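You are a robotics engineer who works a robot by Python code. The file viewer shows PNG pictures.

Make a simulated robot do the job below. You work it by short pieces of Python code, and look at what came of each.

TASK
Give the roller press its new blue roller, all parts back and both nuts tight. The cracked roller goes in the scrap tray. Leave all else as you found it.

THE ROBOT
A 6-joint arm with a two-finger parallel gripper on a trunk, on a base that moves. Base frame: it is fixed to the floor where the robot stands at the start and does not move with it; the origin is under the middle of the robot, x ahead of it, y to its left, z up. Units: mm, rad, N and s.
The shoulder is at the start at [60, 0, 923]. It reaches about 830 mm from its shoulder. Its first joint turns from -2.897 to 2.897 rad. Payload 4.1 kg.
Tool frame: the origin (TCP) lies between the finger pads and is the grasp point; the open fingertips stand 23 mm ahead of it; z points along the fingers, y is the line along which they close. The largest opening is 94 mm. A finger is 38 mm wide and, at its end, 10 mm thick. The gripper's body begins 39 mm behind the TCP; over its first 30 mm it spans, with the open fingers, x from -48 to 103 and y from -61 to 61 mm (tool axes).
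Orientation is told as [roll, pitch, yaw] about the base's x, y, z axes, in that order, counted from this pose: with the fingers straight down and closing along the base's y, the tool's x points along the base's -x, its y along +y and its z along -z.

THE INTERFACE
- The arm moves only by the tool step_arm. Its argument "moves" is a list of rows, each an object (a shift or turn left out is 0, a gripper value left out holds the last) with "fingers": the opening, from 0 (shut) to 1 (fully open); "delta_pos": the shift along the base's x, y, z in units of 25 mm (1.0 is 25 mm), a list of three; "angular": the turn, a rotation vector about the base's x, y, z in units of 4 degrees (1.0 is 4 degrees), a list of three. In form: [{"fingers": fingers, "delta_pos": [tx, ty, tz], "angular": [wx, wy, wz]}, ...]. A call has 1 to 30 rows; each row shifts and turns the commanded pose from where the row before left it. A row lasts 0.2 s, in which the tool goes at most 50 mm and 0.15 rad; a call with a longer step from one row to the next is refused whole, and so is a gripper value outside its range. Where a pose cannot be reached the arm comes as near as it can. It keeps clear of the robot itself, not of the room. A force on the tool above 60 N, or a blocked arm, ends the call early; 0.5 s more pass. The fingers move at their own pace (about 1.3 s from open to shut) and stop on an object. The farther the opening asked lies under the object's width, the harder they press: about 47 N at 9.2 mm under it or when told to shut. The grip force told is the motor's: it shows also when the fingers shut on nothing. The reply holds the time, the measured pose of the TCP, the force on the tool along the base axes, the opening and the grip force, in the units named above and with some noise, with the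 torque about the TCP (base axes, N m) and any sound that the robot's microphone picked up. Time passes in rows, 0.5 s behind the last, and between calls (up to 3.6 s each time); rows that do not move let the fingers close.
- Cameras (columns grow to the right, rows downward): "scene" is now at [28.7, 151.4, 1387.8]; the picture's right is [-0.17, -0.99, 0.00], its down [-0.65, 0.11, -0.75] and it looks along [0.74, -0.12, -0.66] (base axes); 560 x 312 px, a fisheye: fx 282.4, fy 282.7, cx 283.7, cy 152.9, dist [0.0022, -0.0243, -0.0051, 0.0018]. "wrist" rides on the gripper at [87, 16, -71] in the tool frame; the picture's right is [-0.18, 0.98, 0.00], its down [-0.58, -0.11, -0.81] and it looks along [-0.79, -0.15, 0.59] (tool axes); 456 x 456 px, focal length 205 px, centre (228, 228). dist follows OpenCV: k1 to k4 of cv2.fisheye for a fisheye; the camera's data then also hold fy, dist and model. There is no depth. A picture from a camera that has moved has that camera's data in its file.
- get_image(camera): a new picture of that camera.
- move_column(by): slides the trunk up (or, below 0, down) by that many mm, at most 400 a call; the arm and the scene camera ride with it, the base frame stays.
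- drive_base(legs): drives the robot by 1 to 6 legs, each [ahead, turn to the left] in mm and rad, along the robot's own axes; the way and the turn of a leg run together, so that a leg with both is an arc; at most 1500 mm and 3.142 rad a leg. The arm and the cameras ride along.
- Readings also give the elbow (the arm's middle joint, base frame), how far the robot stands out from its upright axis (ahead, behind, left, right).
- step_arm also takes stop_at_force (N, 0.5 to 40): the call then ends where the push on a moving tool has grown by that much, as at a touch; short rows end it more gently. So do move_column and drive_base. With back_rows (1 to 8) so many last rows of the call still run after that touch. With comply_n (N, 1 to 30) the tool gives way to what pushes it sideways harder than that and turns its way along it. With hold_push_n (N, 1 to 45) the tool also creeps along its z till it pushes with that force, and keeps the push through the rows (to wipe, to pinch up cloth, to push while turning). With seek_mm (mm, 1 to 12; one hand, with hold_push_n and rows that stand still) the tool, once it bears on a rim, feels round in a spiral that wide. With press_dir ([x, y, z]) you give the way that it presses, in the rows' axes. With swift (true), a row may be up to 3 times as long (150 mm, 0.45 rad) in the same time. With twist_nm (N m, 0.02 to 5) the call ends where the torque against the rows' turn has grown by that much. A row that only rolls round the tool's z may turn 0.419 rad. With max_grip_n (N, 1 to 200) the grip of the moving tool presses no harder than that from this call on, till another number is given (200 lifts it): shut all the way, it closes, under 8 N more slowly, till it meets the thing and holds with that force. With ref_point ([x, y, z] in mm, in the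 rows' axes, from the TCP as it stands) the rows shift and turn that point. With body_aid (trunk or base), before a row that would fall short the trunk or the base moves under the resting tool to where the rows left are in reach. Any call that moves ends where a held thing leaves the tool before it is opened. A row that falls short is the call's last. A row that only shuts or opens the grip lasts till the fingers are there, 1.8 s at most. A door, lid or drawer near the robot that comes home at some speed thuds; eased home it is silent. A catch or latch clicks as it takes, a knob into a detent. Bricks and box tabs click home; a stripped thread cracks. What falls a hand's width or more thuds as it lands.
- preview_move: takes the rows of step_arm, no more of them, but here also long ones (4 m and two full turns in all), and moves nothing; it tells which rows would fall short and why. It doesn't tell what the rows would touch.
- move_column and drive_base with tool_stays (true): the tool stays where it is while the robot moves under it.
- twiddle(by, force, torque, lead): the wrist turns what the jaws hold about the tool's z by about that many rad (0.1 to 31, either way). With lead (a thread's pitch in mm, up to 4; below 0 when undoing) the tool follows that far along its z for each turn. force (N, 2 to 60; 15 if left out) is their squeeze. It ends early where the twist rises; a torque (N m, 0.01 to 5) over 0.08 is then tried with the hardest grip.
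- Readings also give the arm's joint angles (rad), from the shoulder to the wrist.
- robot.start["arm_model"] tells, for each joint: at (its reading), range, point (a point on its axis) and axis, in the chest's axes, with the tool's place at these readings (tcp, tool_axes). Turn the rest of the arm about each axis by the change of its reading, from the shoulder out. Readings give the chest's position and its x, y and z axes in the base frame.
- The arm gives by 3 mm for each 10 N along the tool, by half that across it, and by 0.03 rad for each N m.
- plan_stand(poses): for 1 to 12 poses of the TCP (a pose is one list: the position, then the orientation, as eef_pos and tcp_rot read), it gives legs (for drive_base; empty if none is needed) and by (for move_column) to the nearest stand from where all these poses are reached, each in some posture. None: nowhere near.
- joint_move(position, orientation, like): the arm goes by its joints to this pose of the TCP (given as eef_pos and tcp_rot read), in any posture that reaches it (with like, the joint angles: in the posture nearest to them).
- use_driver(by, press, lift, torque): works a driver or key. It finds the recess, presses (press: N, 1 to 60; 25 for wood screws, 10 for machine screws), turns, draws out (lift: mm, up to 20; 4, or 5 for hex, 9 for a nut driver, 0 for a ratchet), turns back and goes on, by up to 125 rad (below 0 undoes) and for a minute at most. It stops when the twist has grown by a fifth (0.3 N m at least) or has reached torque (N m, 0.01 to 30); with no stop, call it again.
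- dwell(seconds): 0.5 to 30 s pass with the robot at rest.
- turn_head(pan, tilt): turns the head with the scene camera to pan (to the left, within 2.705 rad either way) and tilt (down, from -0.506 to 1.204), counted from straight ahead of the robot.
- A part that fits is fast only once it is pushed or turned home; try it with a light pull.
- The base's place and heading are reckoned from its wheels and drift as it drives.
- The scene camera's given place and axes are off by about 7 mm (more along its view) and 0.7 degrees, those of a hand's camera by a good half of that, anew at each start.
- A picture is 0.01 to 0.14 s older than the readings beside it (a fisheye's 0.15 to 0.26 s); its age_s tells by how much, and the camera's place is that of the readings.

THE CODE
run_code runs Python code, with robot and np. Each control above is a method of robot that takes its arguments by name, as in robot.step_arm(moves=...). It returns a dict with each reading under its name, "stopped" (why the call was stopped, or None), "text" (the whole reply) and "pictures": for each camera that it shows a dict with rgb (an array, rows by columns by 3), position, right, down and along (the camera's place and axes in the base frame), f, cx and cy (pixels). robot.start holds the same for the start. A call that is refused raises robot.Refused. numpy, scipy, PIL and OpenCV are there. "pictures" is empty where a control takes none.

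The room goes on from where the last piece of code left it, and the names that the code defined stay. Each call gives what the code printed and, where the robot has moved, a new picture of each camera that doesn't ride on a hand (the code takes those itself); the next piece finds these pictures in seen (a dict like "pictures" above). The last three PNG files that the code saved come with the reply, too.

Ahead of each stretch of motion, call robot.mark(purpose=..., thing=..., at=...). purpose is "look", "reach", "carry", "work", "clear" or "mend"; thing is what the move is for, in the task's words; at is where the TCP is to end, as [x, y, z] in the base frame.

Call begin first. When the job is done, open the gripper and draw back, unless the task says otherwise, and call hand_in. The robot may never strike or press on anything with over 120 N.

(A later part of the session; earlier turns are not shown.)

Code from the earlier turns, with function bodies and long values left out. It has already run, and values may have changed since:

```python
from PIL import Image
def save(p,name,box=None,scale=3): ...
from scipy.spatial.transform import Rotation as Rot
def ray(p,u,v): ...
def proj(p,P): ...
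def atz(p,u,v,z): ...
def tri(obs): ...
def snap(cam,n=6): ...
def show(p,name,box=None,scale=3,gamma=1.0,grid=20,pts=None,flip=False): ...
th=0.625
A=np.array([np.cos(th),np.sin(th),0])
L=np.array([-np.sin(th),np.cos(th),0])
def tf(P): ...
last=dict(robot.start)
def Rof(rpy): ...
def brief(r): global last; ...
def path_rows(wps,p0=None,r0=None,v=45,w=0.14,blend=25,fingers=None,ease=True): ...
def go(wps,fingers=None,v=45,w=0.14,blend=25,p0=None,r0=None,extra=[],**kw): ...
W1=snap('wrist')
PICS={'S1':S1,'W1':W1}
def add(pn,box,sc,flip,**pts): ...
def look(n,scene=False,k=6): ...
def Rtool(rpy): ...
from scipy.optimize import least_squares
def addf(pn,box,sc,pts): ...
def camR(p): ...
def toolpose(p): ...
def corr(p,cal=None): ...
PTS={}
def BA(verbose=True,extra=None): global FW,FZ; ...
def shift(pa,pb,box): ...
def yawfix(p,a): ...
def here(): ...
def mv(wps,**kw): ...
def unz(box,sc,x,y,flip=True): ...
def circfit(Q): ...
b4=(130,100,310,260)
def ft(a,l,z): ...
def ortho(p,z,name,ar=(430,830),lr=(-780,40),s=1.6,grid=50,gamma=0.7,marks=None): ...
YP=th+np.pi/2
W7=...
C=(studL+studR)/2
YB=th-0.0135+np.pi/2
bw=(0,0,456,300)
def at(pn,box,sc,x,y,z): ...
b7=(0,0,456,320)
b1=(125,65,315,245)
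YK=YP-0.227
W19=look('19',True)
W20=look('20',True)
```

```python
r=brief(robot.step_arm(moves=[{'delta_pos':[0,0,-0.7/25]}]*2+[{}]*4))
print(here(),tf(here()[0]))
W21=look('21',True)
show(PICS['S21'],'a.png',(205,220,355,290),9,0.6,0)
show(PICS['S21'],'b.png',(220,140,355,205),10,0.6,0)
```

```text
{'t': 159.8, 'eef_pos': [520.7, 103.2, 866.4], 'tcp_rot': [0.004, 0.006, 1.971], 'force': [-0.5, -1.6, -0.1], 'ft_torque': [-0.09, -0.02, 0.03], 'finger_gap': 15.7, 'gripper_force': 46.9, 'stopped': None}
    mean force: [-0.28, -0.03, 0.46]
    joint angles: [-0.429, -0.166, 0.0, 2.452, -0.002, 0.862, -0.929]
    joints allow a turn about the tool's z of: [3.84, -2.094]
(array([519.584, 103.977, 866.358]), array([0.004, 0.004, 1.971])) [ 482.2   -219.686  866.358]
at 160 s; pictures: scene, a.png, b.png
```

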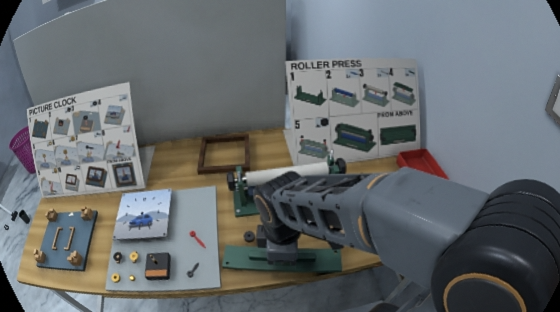

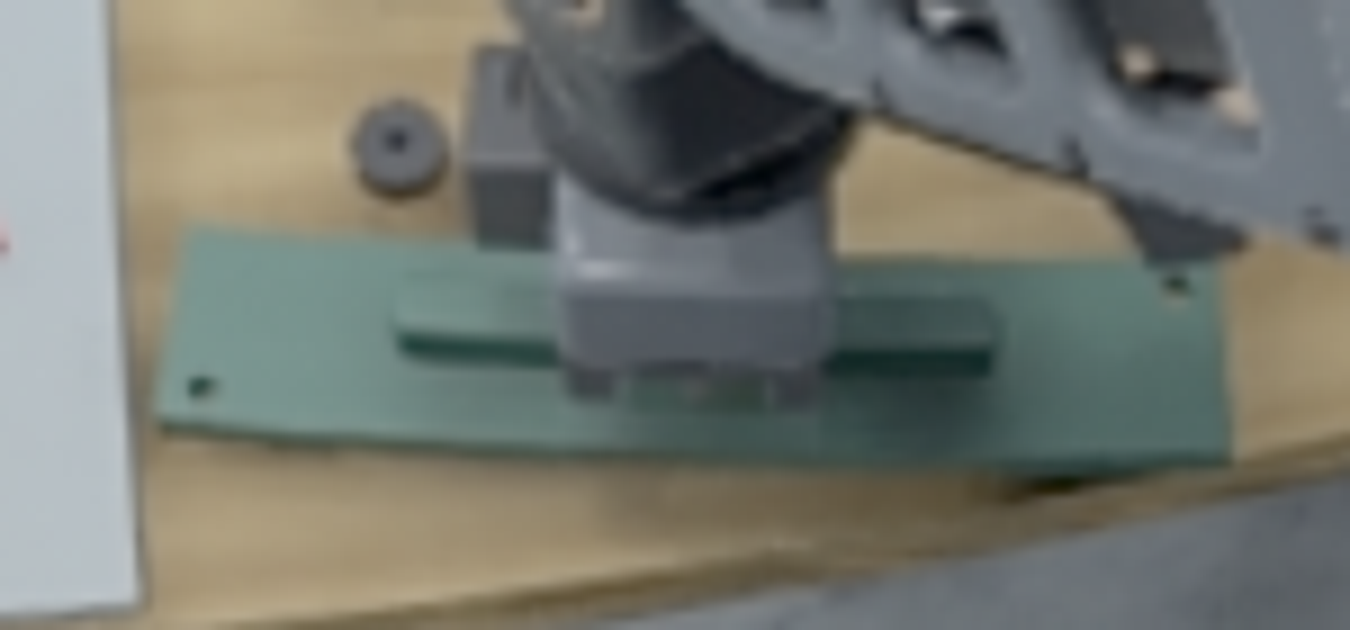

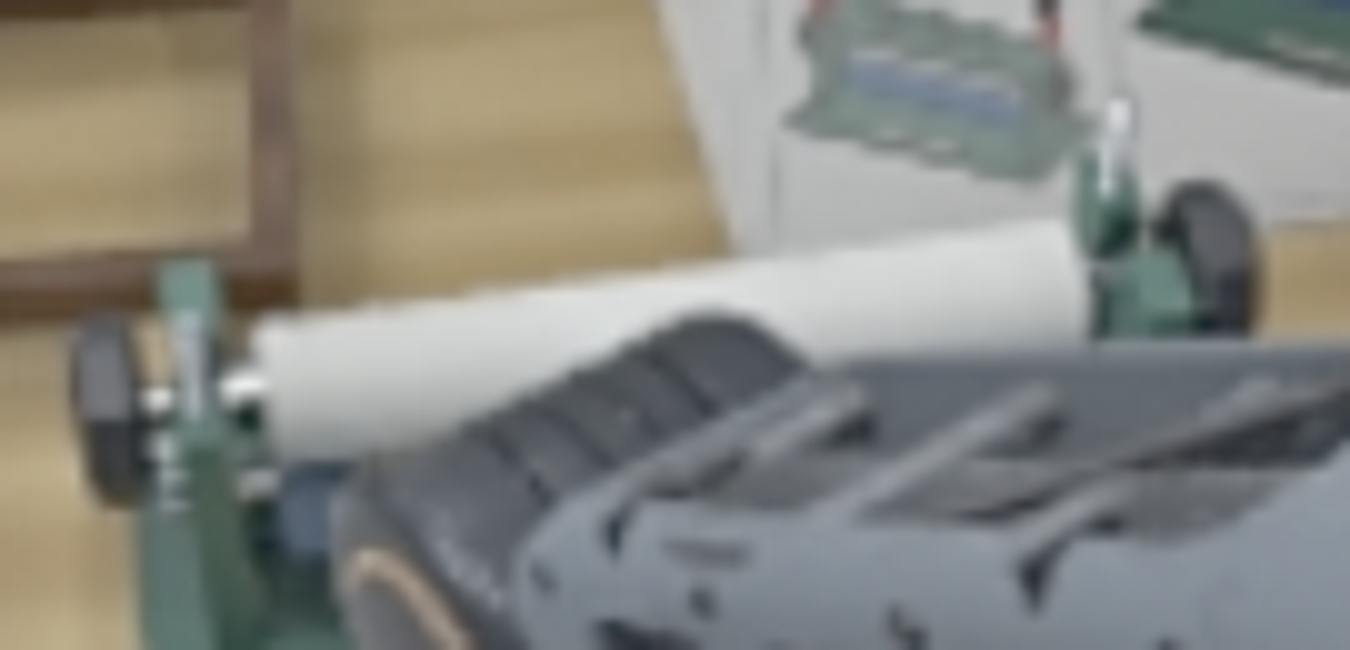

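```python
brP,brProt=here()
print('W20->21',shift(W20,W21,(10,150,60,215)),shift(W20,W21,(335,110,400,160)))
robot.mark(purpose='clear',thing='bridge',at=[float(brP[0]),float(brP[1]),960])
r=brief(robot.step_arm(moves=[{'fingers':0.25},{},{}]))
print(here())
W22=look('22',True)
print('bg',shift(W21,W22,(10,150,60,215)),'rib',shift(W21,W22,(160,40,220,100)))
show(W22,'w.png',bw,3,0.65,0,flip=True)
```

```text
W20->21 (array([-1.1 ,  0.12]), 0.997) (array([-0.81,  0.17]), 1.0)
{'t': 161.6, 'eef_pos': [520.5, 103.2, 866.3], 'tcp_rot': [0.001, 0.006, 1.967], 'force': [-0.4, 0.5, 0.4], 'ft_torque': [0.03, -0.01, -0.01], 'finger_gap': 23.3, 'gripper_force': 0.0, 'stopped': None}
    mean force: [0.02, -0.07, -0.38]
    joint angles: [-0.431, -0.168, 0.0, 2.454, -0.002, 0.86, -0.929]
    joints allow a turn about the tool's z of: [3.84, -2.094]
(array([519.362, 103.988, 866.251]), array([0.003, 0.005, 1.971]))
bg (array([-0.14,  0.16]), 0.998) rib (array([-0.02,  0.25]), 0.998)
at 162 s; pictures: scene, w.png
```

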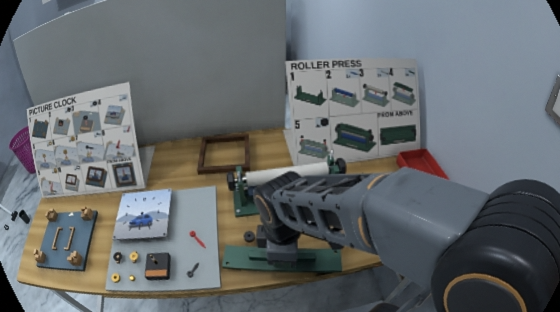

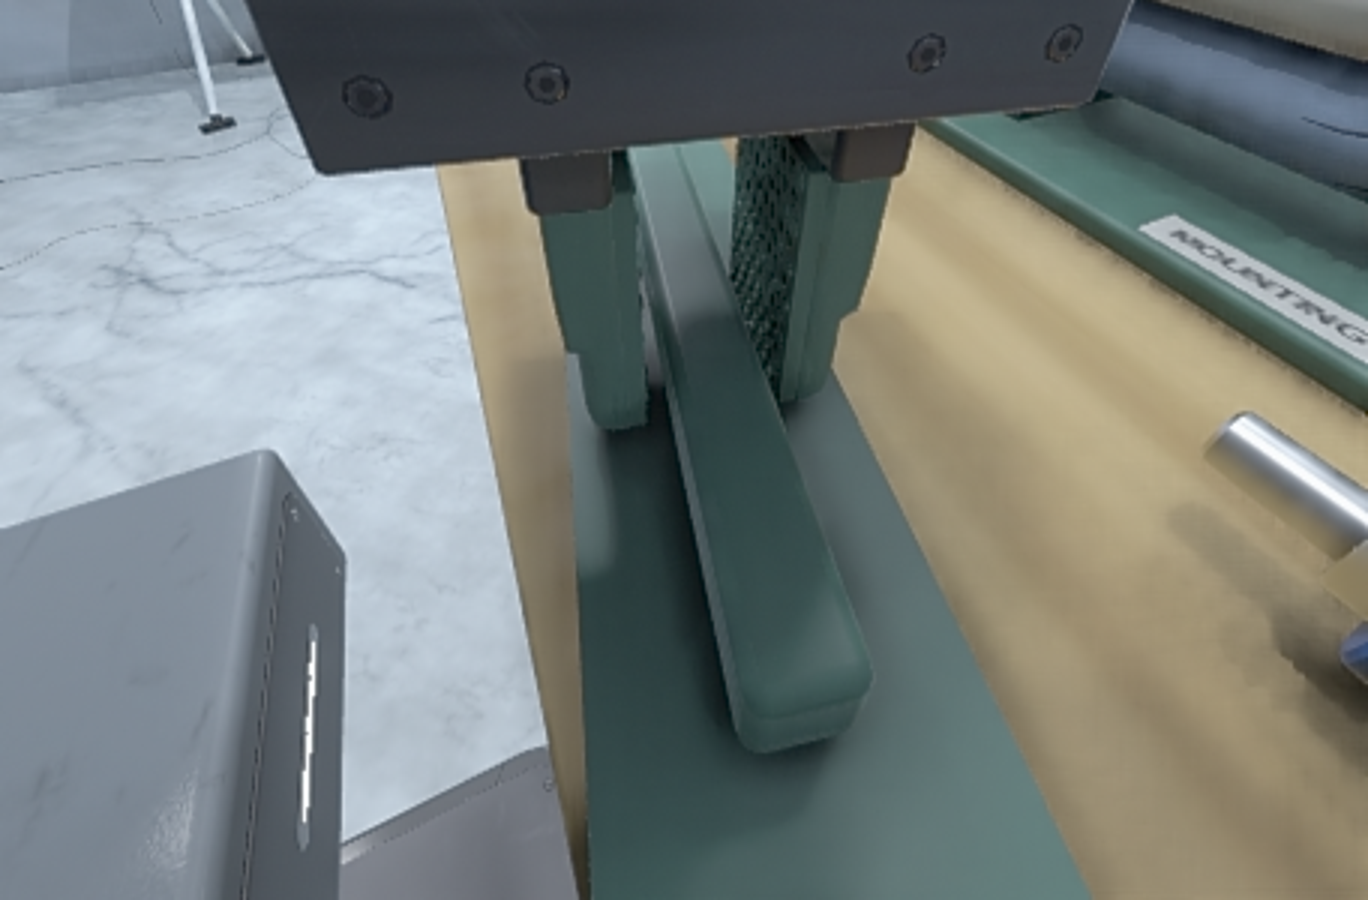

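```python
t,rp=here()
rows=path_rows([([t[0],t[1],900],None),(ft(500,-225,965),[0,0,YB-0.1]),([C[0],C[1],965],[0,0,YB]),([C[0],C[1],942],None)],t,rp,blend=35)
for i,rw in enumerate(rows):
    if i>=2: rw['fingers']=0.56
robot.mark(purpose='reach',thing='grey roller',at=[float(C[0]),float(C[1]),910])
r=brief(robot.step_arm(moves=rows+[{},{}]))
print(here(),tf(here()[0]))
W23=look('23',True)
show(W23,'w.png',bw,3,0.8,0,flip=True)
show(PICS['S23'],'a.png',(205,135,365,285),8,0.65,0)
```

```text
{'t': 163.9, 'eef_pos': [706.7, 176.3, 941.8], 'tcp_rot': [-0.002, -0.002, 2.177], 'force': [0.6, 0.1, 0.4], 'ft_torque': [-0.01, 0.0, -0.01], 'finger_gap': 52.3, 'gripper_force': 0.1, 'stopped': None}
    mean force: [0.16, 0.2, -0.24]
    joint angles: [-0.145, 0.246, 0.0, 1.726, 0.002, 1.168, -1.424]
    joints allow a turn about the tool's z of: [4.363, -1.571]
(array([705.052, 178.594, 941.786]), array([-0.002, -0.001,  2.178])) [ 676.266 -267.691  941.786]
at 164 s; pictures: scene, w.png, a.png
```

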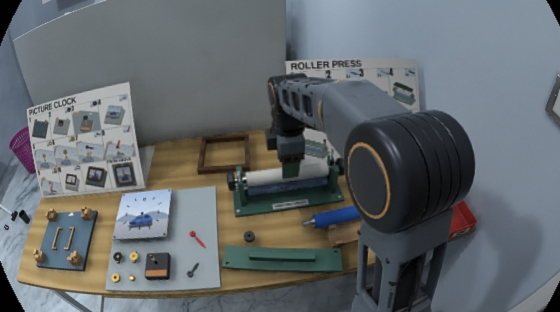

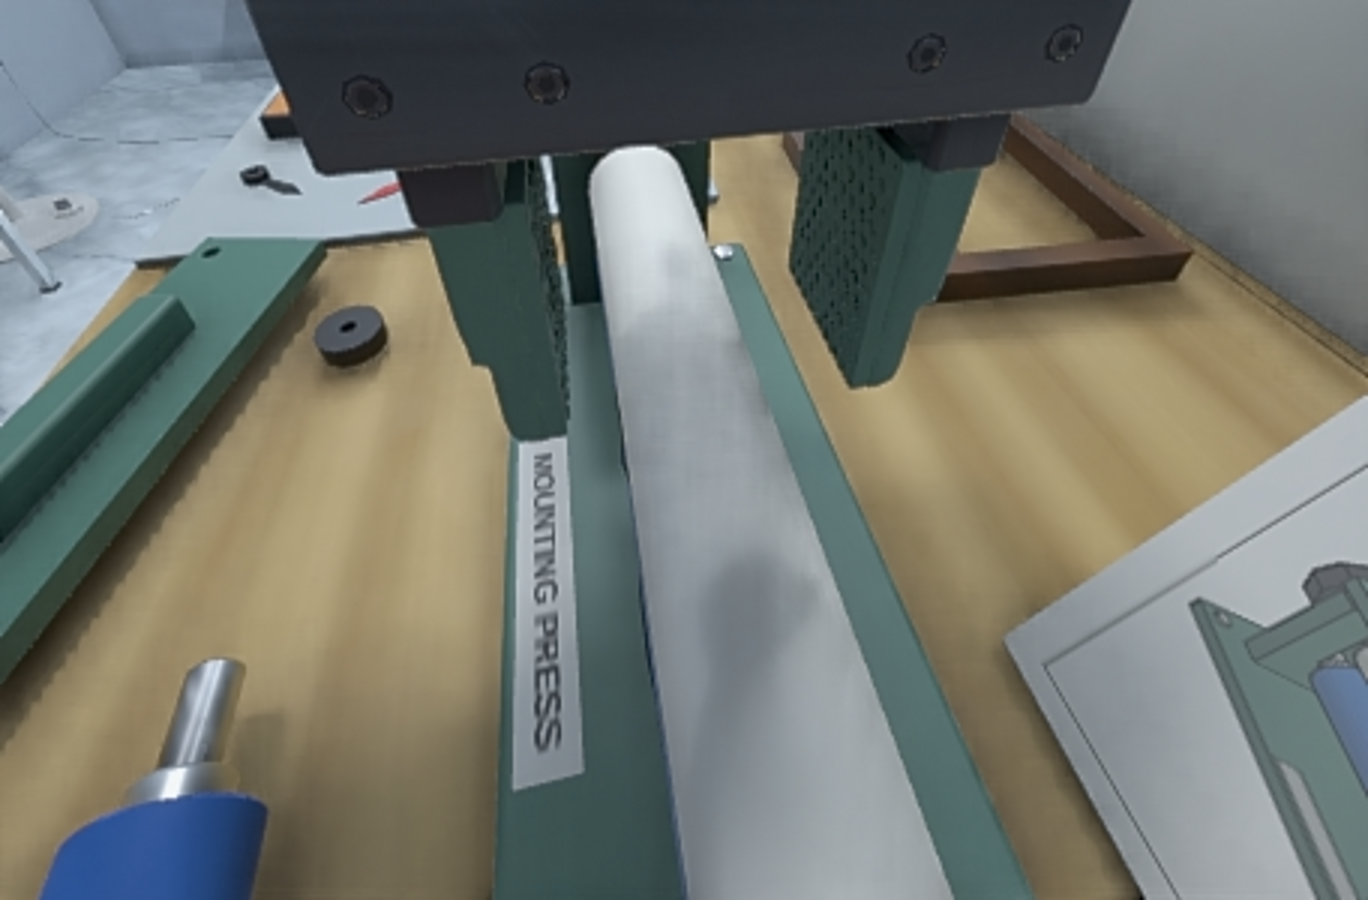

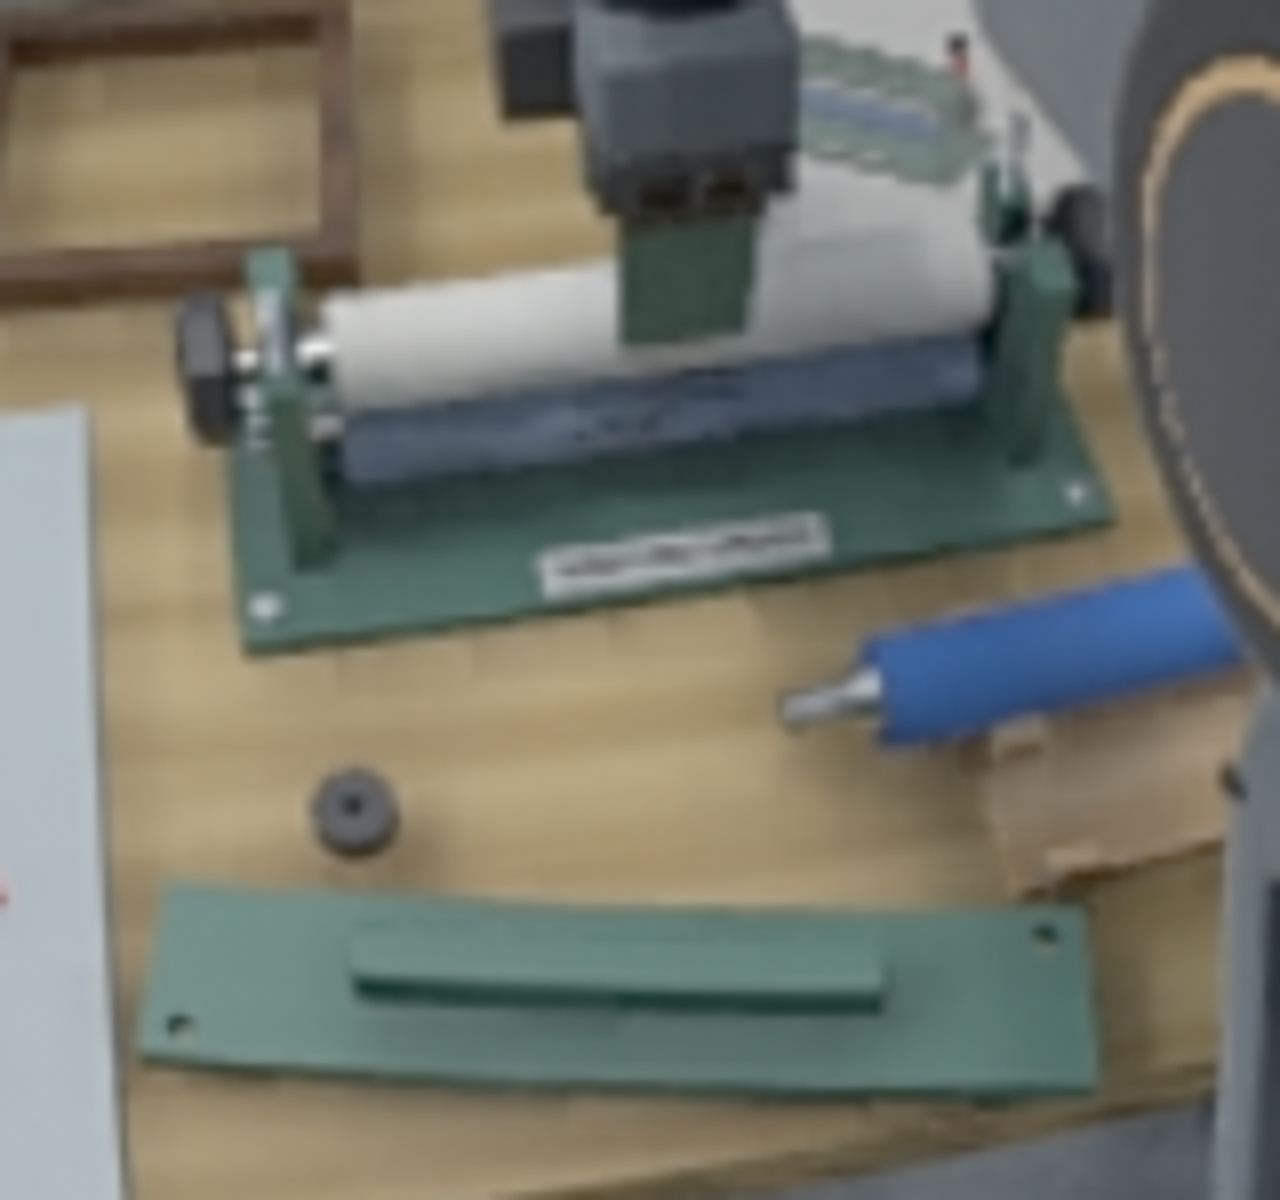

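```python
from scipy.ndimage import map_coordinates, gaussian_filter
def edge_pts(p,a,b,n=25,half=3.0,chan=None):
    img=np.asarray(p['rgb'],float)
    a=np.array(a,float);b=np.array(b,float);d=(b-a)/np.linalg.norm(b-a);nr=np.array([-d[1],d[0]])
    ts=np.arange(-half,half+.01,.1);out=[]
    for s in np.linspace(0,1,n):
        c=a+(b-a)*s;prof=0
        for o in(-1,0,1):
            q=c+o*d+ts[:,None]*nr-0.5
            prof=prof+np.stack([map_coordinates(img[...,k],[q[:,1],q[:,0]],order=1,mode='nearest') for k in range(3)],1)
        g=np.linalg.norm(gaussian_filter(np.gradient(prof,axis=0),(5,0)),axis=1)
        out.append(c+ts[g.argmax()]*nr)
    out=np.array(out)
    keep=np.ones(n,bool)
    for _ in range(3):
        m=out[keep].mean(0);v=np.linalg.svd(out[keep]-m)[2];e=(out-m)@v[1];keep=np.abs(e)<max(2*e[keep].std(),0.2)
    return m+v[0]*((a-m)@v[0]),m+v[0]*((b-m)@v[0]),e[keep].std()
def cyl(p,e1,e2,r,cam=None):
    q=corr(p) if cam is None else cam;N=[];D=[]
    for e in(e1,e2):
        a,b,sd=edge_pts(p,*e);o,d1=ray(q,*a);_,d2=ray(q,*b);n=np.cross(d1,d2);N.append(n/np.linalg.norm(n));D.append(d1+d2)
    if N[0]@D[1]<0:N[0]=-N[0]
    if N[1]@D[0]<0:N[1]=-N[1]
    ax=np.cross(*N);ax/=np.linalg.norm(ax)
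    return o+np.linalg.solve(np.array([N[0],N[1],ax]),[r,r,0]),ax
def E(box,sc,*pts): return [unz(box,sc,*q) for q in pts]
for rr in(16,17,18):
    X,ax=cyl(W23,E(bw,3,(592,200),(620,420)),E(bw,3,(700,215),(950,890)),rr)
    X=X+ax*((C-X)@L)/(ax@L);print('grey',rr,tf(X),tf(ax))
    X,ax=cyl(W7,E((300,80,456,290),6,(70,680),(520,105)),E((300,80,456,290),6,(545,750),(695,320)),rr)
    X=X+ax*(-408-X@L)/(ax@L);print('blue',rr,tf(X),tf(ax))
def atl(pn,box,sc,x,y,l):
    o,d=ray(corr(PICS[pn]),*unz(box,sc,x,y));return tf(o+d*(l-o@L)/(d@L))
print('right knob outer face W5')
for x,y in[(140,685),(240,735),(408,838),(447,1003),(405,1035),(118,770)]: print(atl('W5',b4,7,x,y,-411))
print('left knob inner face W12')
for x,y in[(750,655),(820,740),(893,962)]: print(atl('W12',b4,7,x,y,-139.5))
```

```text
grey 16 [ 675.068 -268.335  901.337] [0.003 1.    0.005]
blue 16 [ 568.668 -408.     848.067] [-0.055  0.998 -0.004]
grey 17 [ 676.228 -268.335  894.119] [0.003 1.    0.005]
blue 17 [ 564.338 -408.     842.861] [-0.055  0.998 -0.004]
grey 18 [ 677.387 -268.335  886.902] [0.003 1.    0.005]
blue 18 [ 560.008 -408.     837.656] [-0.055  0.998 -0.004]
right knob outer face W5
[ 658.97  -411.     910.005]
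[ 671.781 -411.     911.975]
[ 690.397 -411.     911.868]
[ 692.652 -411.     886.489]
[ 686.579 -411.     873.391]
[ 650.777 -411.     890.004]
left knob inner face W12
[ 666.441 -139.5    918.168]
[ 681.251 -139.5    925.861]
[ 696.683 -139.5    919.204]
at 164 s; pictures: none, as the robot has not moved
```

```python
thp=th-0.0135;Ap=np.array([np.cos(thp),np.sin(thp),0]);Lp=np.array([-np.sin(thp),np.cos(thp),0]);Z=np.array([0,0,1.])
def pp(a,l,z): return np.array([C[0],C[1],0])+a*Ap+l*Lp+z*Z
def knob(x,side,face):
    R_,ph,zc,li,lo,a0=x
    return np.array([pp(a0+R_*np.sin(ph+k*np.pi/4),side*(li,lo)[face],zc+R_*np.cos(ph+k*np.pi/4)) for k in range(8)])
KO=[('W12',1,0,[(750,655),(820,740),(893,962)]),('W12',1,1,[(862,648),(930,712),(1008,925),(1015,1085)]),('W5',-1,1,[(140,683),(240,733),(408,838),(447,1003),(405,1035),(118,770)]),('W5',-1,0,[(495,755),(545,870)]),('W6',-1,1,[(172,655),(265,705),(372,848),(425,1005),(155,720)]),('W6',-1,0,[(470,770),(525,880)])]
def rs(x):
    o=[]
    for pn,sd,f,pts in KO:
        uv=proj(corr(PICS[pn]),knob(x,sd,f))
        for q in pts: d=uv-unz(b4,7,*q);o.append(d[np.linalg.norm(d,axis=1).argmin()])
    return np.ravel(o)
best=min((least_squares(rs,[24,p0,895,130,142,0],loss='soft_l1') for p0 in(-.3,-.15,0,.15,.3)),key=lambda s:s.cost)
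print(best.x,best.cost,rs(best.x).round(1))
ims=[]
for pn,sd in(('W12',1),('W5',-1),('W6',-1),('W11',1)):
    show(PICS[pn],'t.png',b4,3.5,0.5,0,flip=True,pts=np.vstack([proj(corr(PICS[pn]),knob(best.x,sd,f)) for f in(0,1)])-.5);ims.append(np.array(Image.open('t.png')))
import os;os.remove('t.png')
Image.fromarray(np.vstack([np.hstack(ims[:2]),np.hstack(ims[2:])])).save('a.png')
ortho(PICS['W1'],819,'b.png',ar=(410,790),lr=(-790,-400),s=2.5)
```

```text
[ 22.042   0.768 894.117 131.051 142.93    0.293] 31.731343002067074 [-0.1 -1.6  0.7 -2.8  1.6 -0.6  0.2  1.1 -1.1 -2.4 -0.6 -0.6 -0.9 -1.4
  1.  -0.2 -0.8  2.3  2.  -1.3 -2.9  2.9 -2.6  0.7 -0.   2.5  2.7  1.7
  0.5 -0.7  1.  -0.3  2.8 -0.   1.5 -0.5 -0.1  1.9 -0.8  0.5  1.4  0.8
  1.  -3. ]
at 164 s; pictures: a.png, b.png
```

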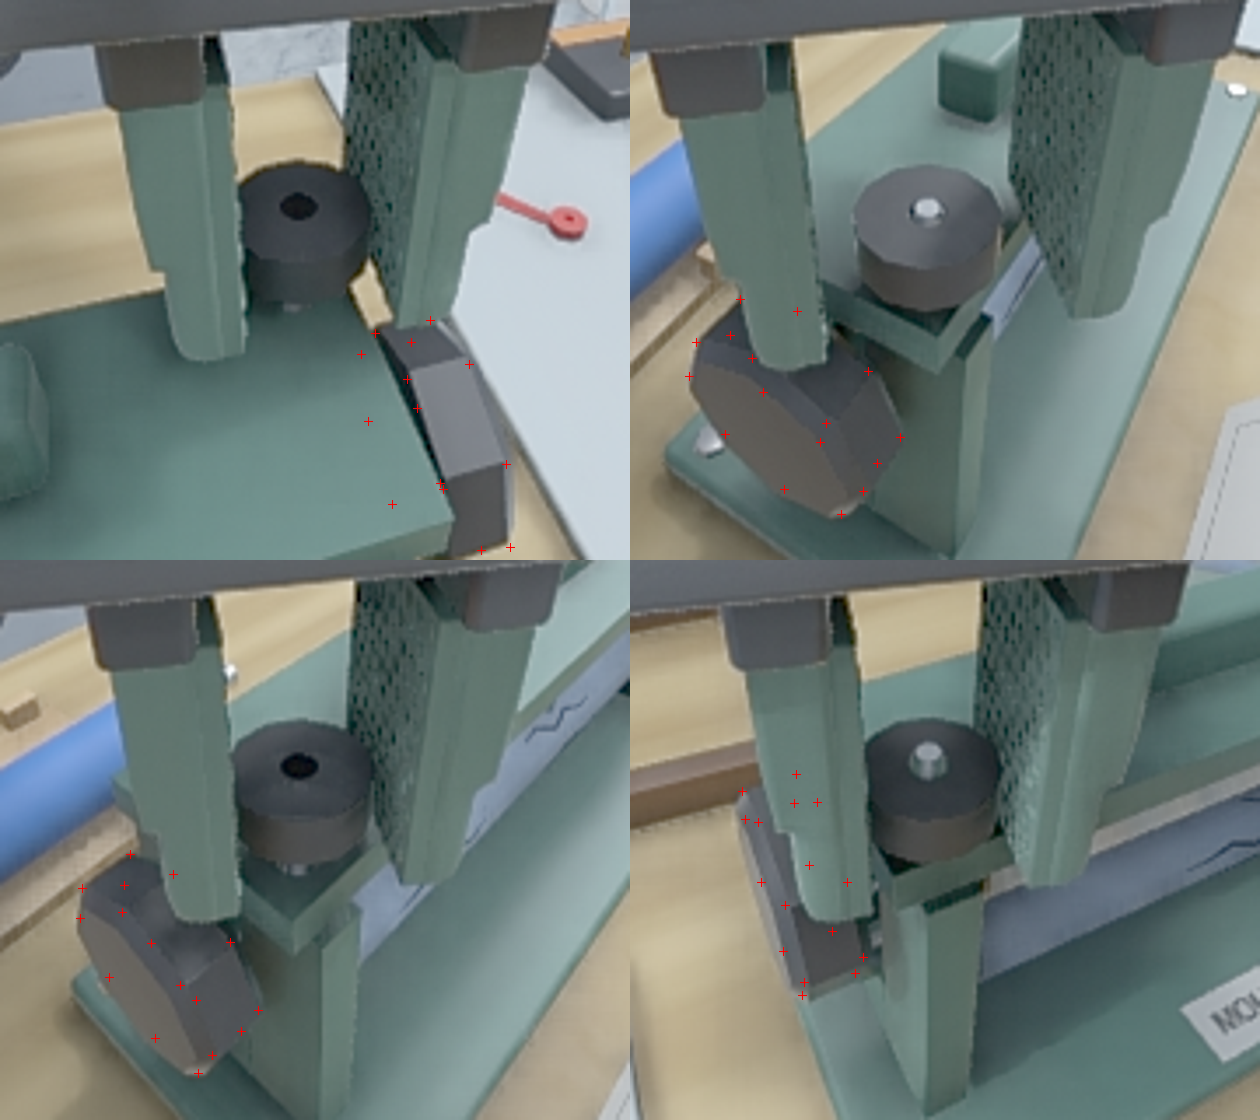

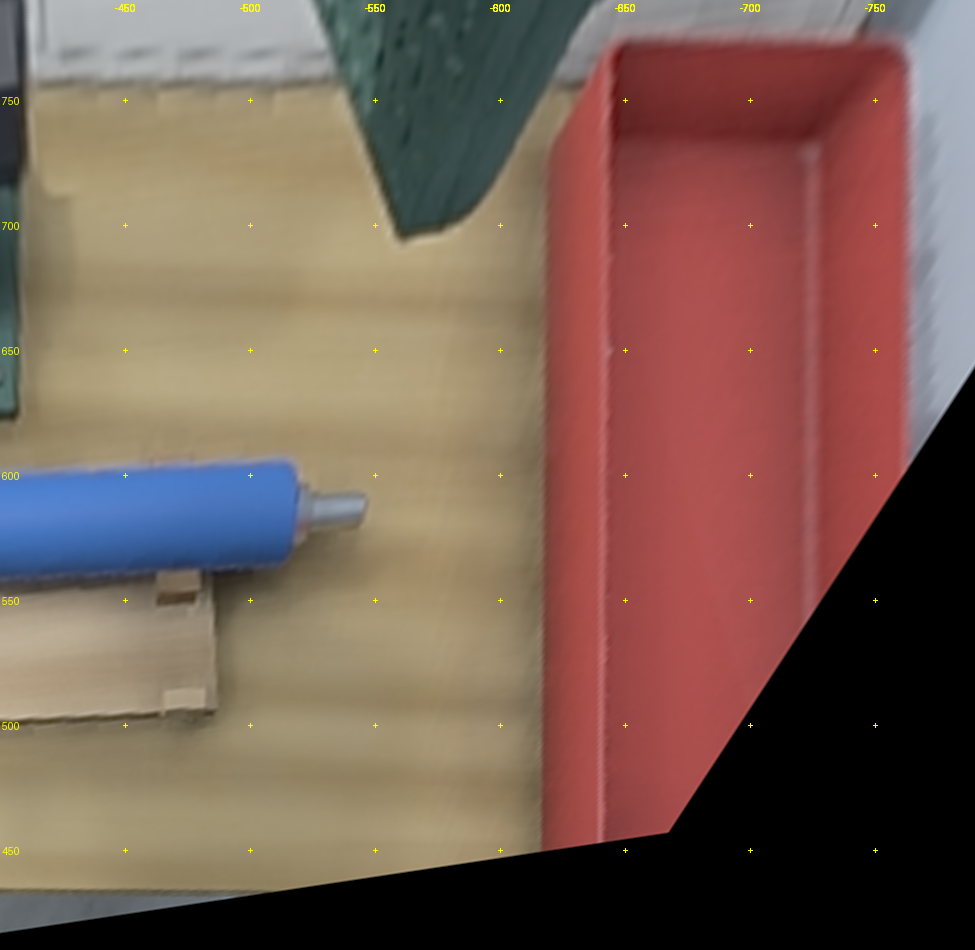

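```python
for N in(6,7,8,9):
    def knob(x,side,face):
        R_,ph,zc,li,lo,a0,ph2=x
        if side<0: ph=ph2
        return np.array([pp(a0+R_*np.sin(ph+k*2*np.pi/N),side*(li,lo)[face],zc+R_*np.cos(ph+k*2*np.pi/N)) for k in range(N)])
    best=min((least_squares(rs,[22,p0,895,130,142,0,p1],loss='soft_l1') for p0 in(-.4,-.2,0,.2,.4) for p1 in(-.3,0,.3)),key=lambda s:s.cost)
    print(N,best.x,best.cost)
```

```text
6 [ 19.243  -2.309 898.804 131.052 143.46    2.522  -0.146] 64.16929709312414
7 [ 20.768   1.701 897.345 131.    142.904   1.253  -0.014] 35.50036325713344
8 [ 22.     -0.055 894.414 130.95  142.994   0.531   0.021] 27.696299135049934
9 [ 23.645  -0.596 893.791 130.427 142.811  -1.938   0.198] 38.061947744412066
at 164 s; pictures: none, as the robot has not moved
```

```python
def here2():
    t,rp=here(); return (t+np.array(last['eef_pos']))/2,(rp+np.array(last['tcp_rot']))/2
def pf(P): d=np.array(P)-np.array([C[0],C[1],0]);return np.array([d@Ap,d@Lp,d[2]])
r=mv([(pp(0.3,0,909),[0,0,YB])],v=15,extra=[{'fingers':0.0},{},{},{}])
gG,gGrot=here();print(pf(gG),pf(last['eef_pos']))
W24=look('24')
show(W24,'w.png',bw,3,0.8,0,flip=True)
if 30<last['finger_gap']<36:
    robot.mark(purpose='carry',thing='grey roller',at=ft(600,-570,855).tolist())
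    r=brief(robot.step_arm(moves=[{'delta_pos':[0,0,5/25]}]*6+[{},{}],stop_at_force=20))
    print(pf(here()[0]),here()[1])
    W25=look('25',True)
    show(PICS['S25'],'a.png',(215,125,365,225),9,0.65,0)
```

```text
{'t': 167.0, 'eef_pos': [705.5, 177.3, 907.4], 'tcp_rot': [-0.001, -0.002, 2.185], 'force': [-0.9, 0.3, -1.4], 'ft_torque': [-0.07, -0.01, 0.02], 'finger_gap': 33.2, 'gripper_force': 47.1, 'stopped': None}
    mean force: [-0.06, 0.07, 0.07]
    joint angles: [-0.143, 0.283, 0.0, 1.784, 0.002, 1.073, -1.433]
    joints allow a turn about the tool's z of: [4.363, -1.571]
   cam-tcp [705.2 176.9 908.1] [-0.003 -0.001  2.186]
[ -0.024  -0.827 908.133] [  0.453  -0.661 907.4  ]
{'t': 169.6, 'eef_pos': [706.2, 177.9, 937.2], 'tcp_rot': [-0.001, -0.002, 2.185], 'force': [-0.1, -0.1, -4.6], 'ft_torque': [0.0, 0.03, 0.0], 'finger_gap': 33.2, 'gripper_force': 47.1, 'stopped': None}
    mean force: [0.08, -0.06, -4.48]
    joint angles: [-0.143, 0.251, 0.0, 1.733, 0.002, 1.155, -1.431]
    joints allow a turn about the tool's z of: [4.363, -1.571]
[  0.724   0.609 937.244] [-0.002 -0.001  2.184]
at 170 s; pictures: scene, w.png, a.png
```

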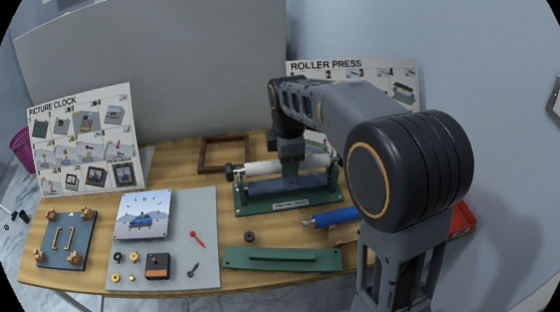

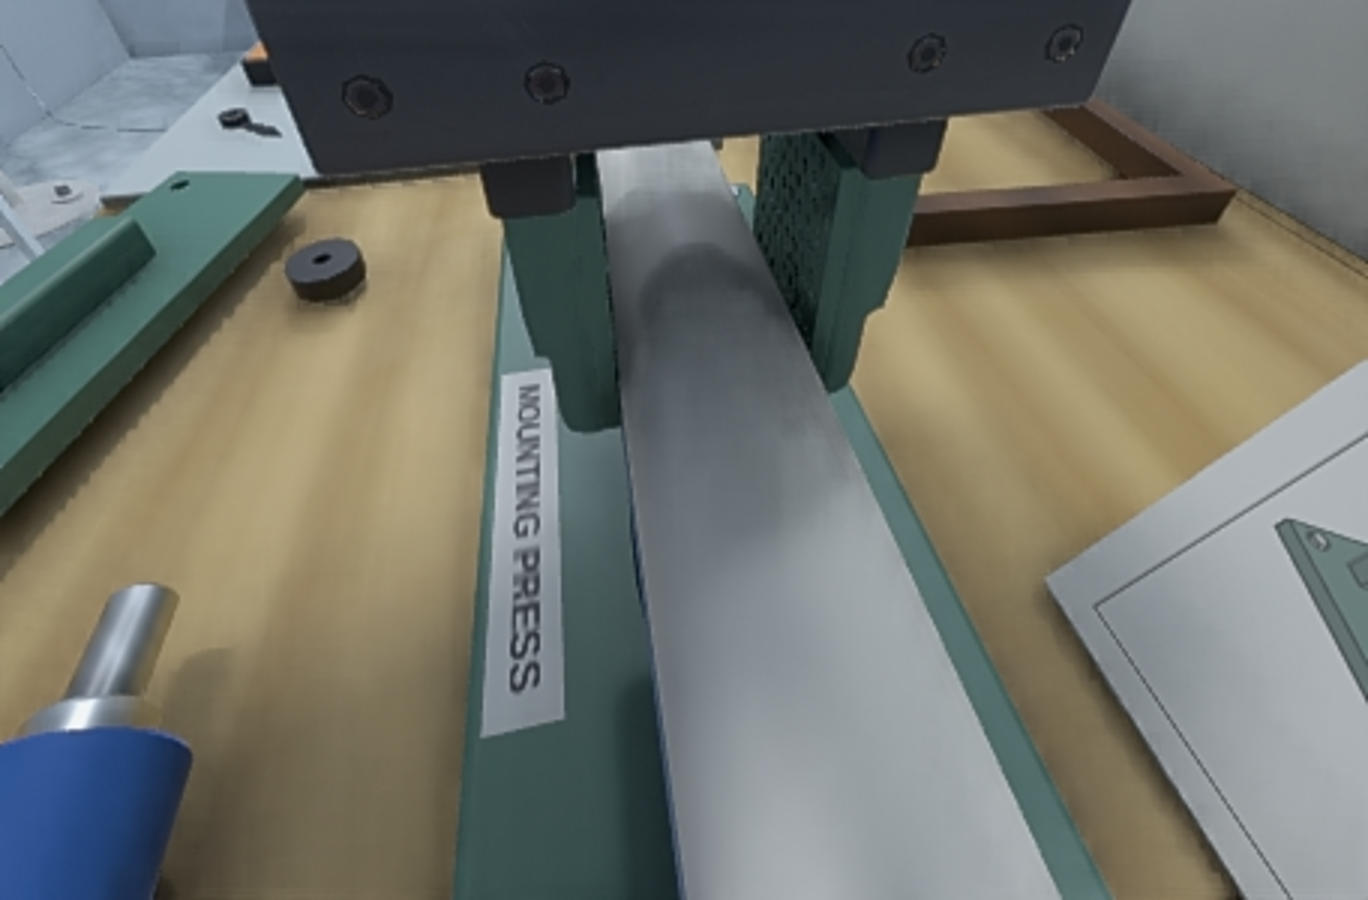

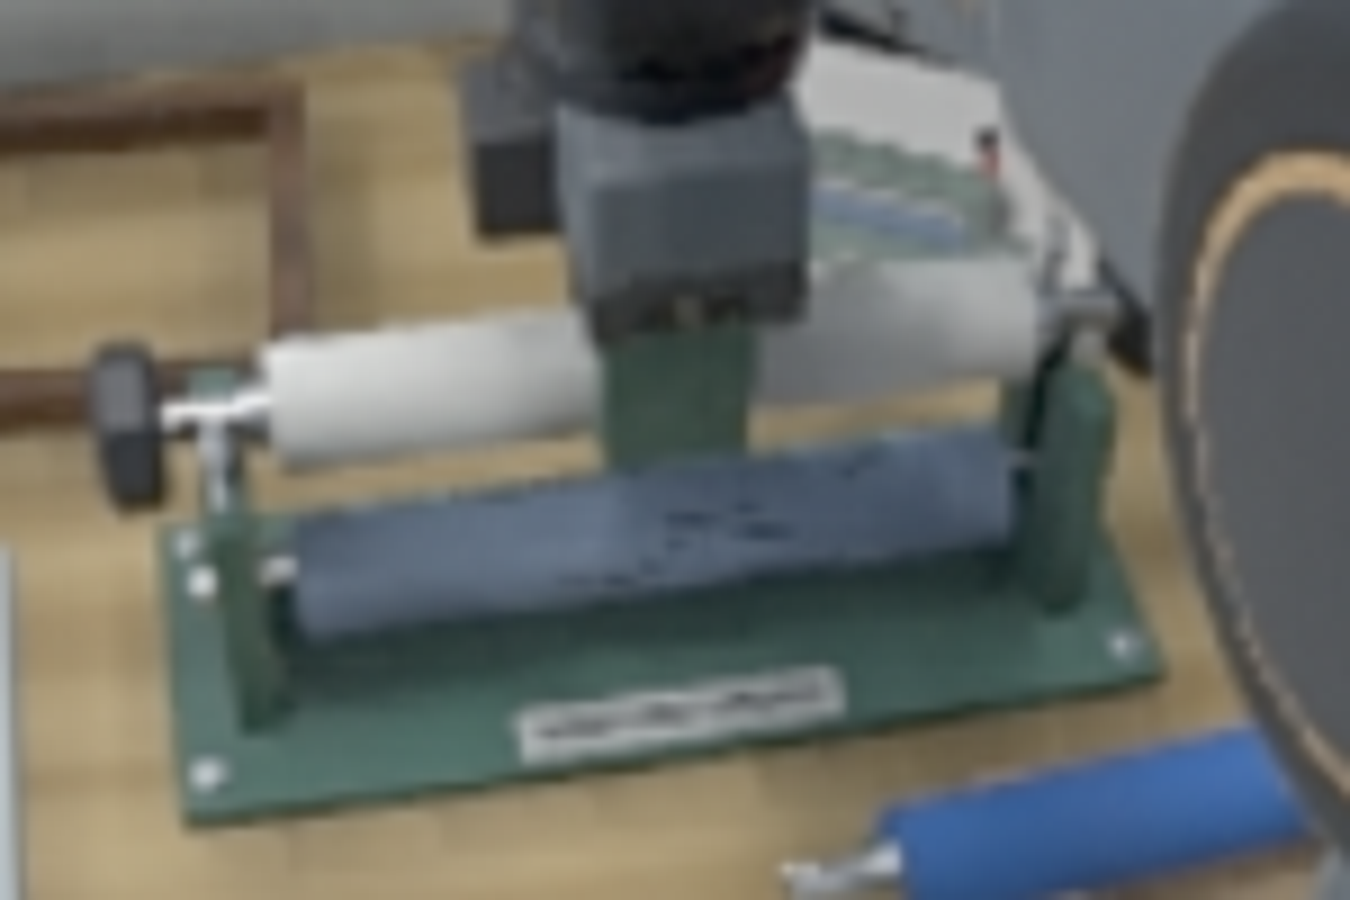

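```python
Rg=Rot.from_rotvec(-np.radians(16)*A)*Rof([0,0,th])
t,rp=here2()
wps=[([t[0],t[1],1005],None),(ft(610,-440,1005),[0,0,th+0.7]),(ft(600,-570,975),Rg),(ft(600,-570,880),Rg)]
rows=path_rows(wps,t,rp,blend=22,v=40)
pv=robot.preview_move(moves=rows);print(len(rows),pv['text'])
```

```text
18 every row is in reach
at 170 s; pictures: scene
```

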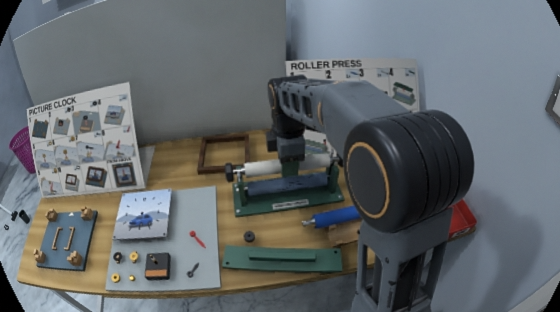

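```python
r=brief(robot.step_arm(moves=rows+[{},{}]))
print(tf(here()[0]),here()[1])
W26=look('26',True)
show(W26,'w.png',bw,3,0.8,0,flip=True)
show(PICS['S26'],'a.png',(215,125,480,270),5,0.65,0)
show(PICS['S26'],'b.png',(225,140,350,220),11,0.65,0)
```

```text
{'t': 173.7, 'eef_pos': [820.2, -114.0, 879.6], 'tcp_rot': [-0.278, 0.005, 0.623], 'force': [-0.5, 0.2, -4.2], 'ft_torque': [0.03, 0.0, -0.03], 'finger_gap': 33.2, 'gripper_force': 47.0, 'stopped': None}
    mean force: [-0.17, -0.18, -4.65]
    joint angles: [0.492, 0.251, 0.0, 1.941, -0.332, 0.841, -0.297]
    joints allow a turn about the tool's z of: [3.316, -2.618]
[ 598.548 -573.3    880.592] [-0.281  0.004  0.624]
at 174 s; pictures: scene, w.png, a.png, b.png
```

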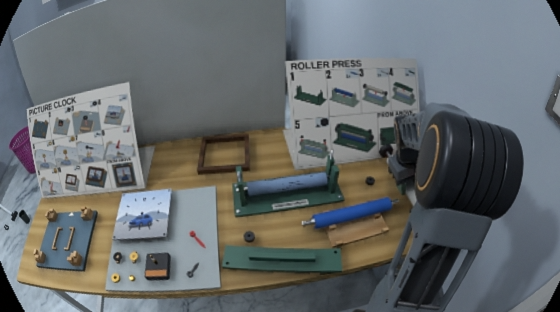

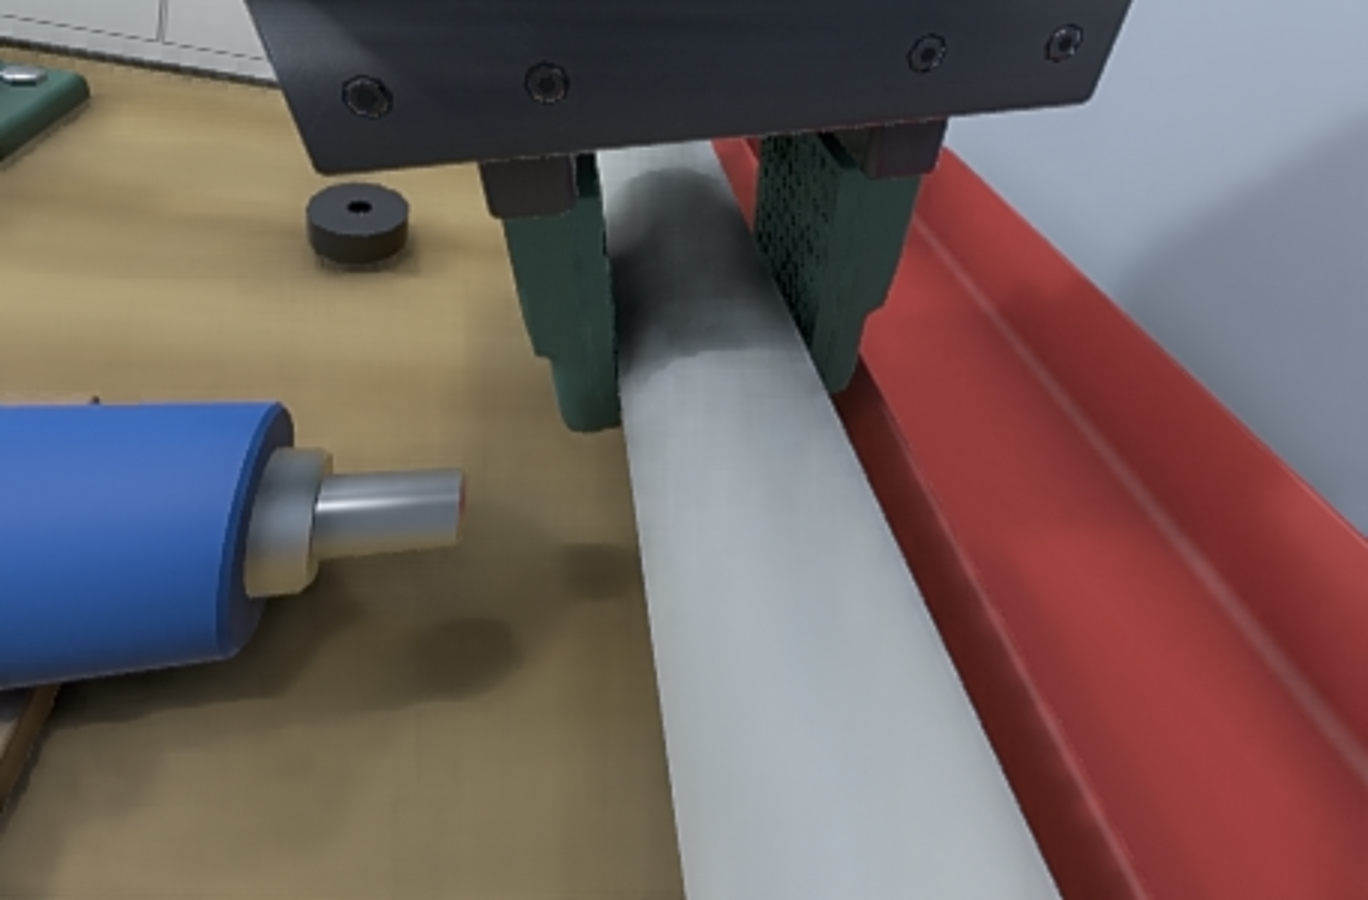

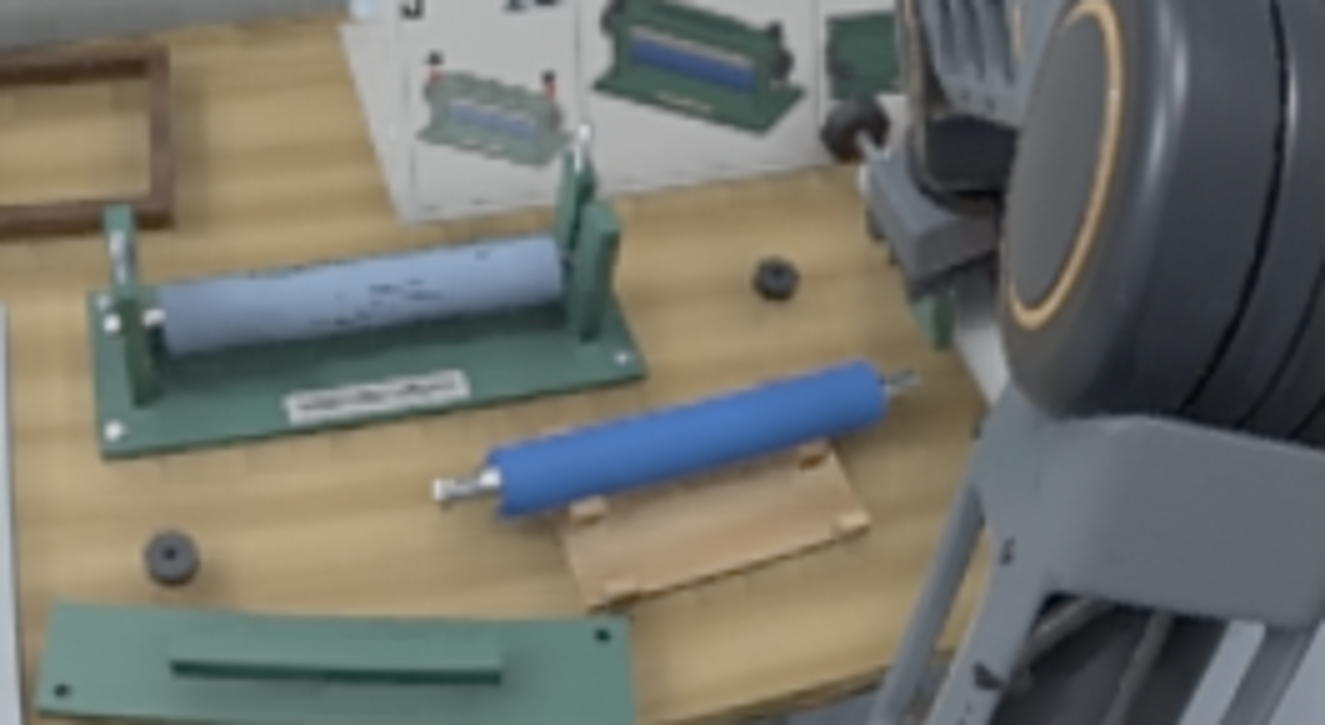

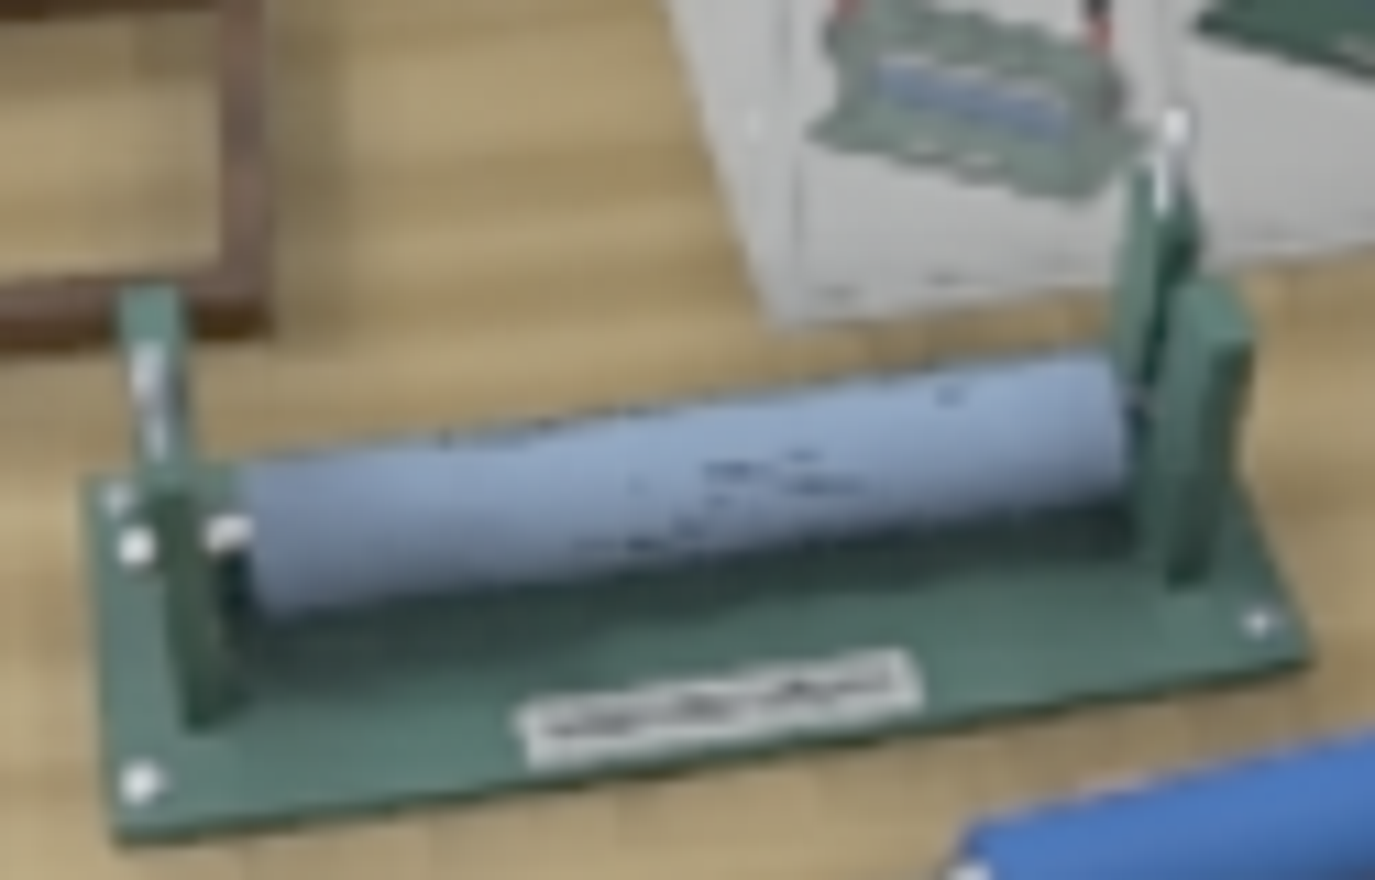

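```python
for x,y,z in[(862,360,853),(1140,890,853),(462,505,843),(359,206,833.3),(950,150,853),(1366,542,853),(920,220,823),(1366,775,823)]: print(at('W26',bw,3,x,y,z))
add('W26',bw,3,True,blueR=(463,505),nutRp=(359,206))
rows=[{'delta_pos':((1.0*L-5*Z)/25).tolist()}]*3+[{'delta_pos':[0,0,-2.5/25]}]*8
r=brief(robot.step_arm(moves=rows,stop_at_force=6))
print(tf(here()[0]),here()[1])
W27=look('27',True)
show(W27,'w.png',bw,3,0.8,0,flip=True)
```

```text
[ 600.056 -624.543  853.   ]
[ 512.15  -623.159  853.   ]
[ 571.877 -536.66   843.   ]
[ 667.696 -500.487  833.3  ]
[ 736.41 -739.08  853.  ]
[ 550.902 -738.16   853.   ]
[ 718.922 -728.608  823.   ]
[ 518.434 -723.33   823.   ]
{'t': 176.2, 'eef_pos': [819.0, -108.9, 855.5], 'tcp_rot': [-0.28, -0.002, 0.622], 'force': [-1.6, -0.7, -3.8], 'ft_torque': [0.12, -0.13, 0.05], 'finger_gap': 33.2, 'gripper_force': 47.4, 'stopped': "stopped in row 10: the force on the tool changed by as much as was asked; the commanded pose now lies on the row's line, as far along as the tool got"}
    joint angles: [0.482, 0.286, 0.0, 1.977, -0.354, 0.771, -0.255]
    joints allow a turn about the tool's z of: [3.142, -2.618]
    stopped in row 10: the force on the tool changed by as much as was asked; the commanded pose now lies on the row's line, as far along as the tool got
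[ 600.953 -568.052  854.764] [-0.28  -0.001  0.625]
at 176 s; pictures: scene, w.png
```

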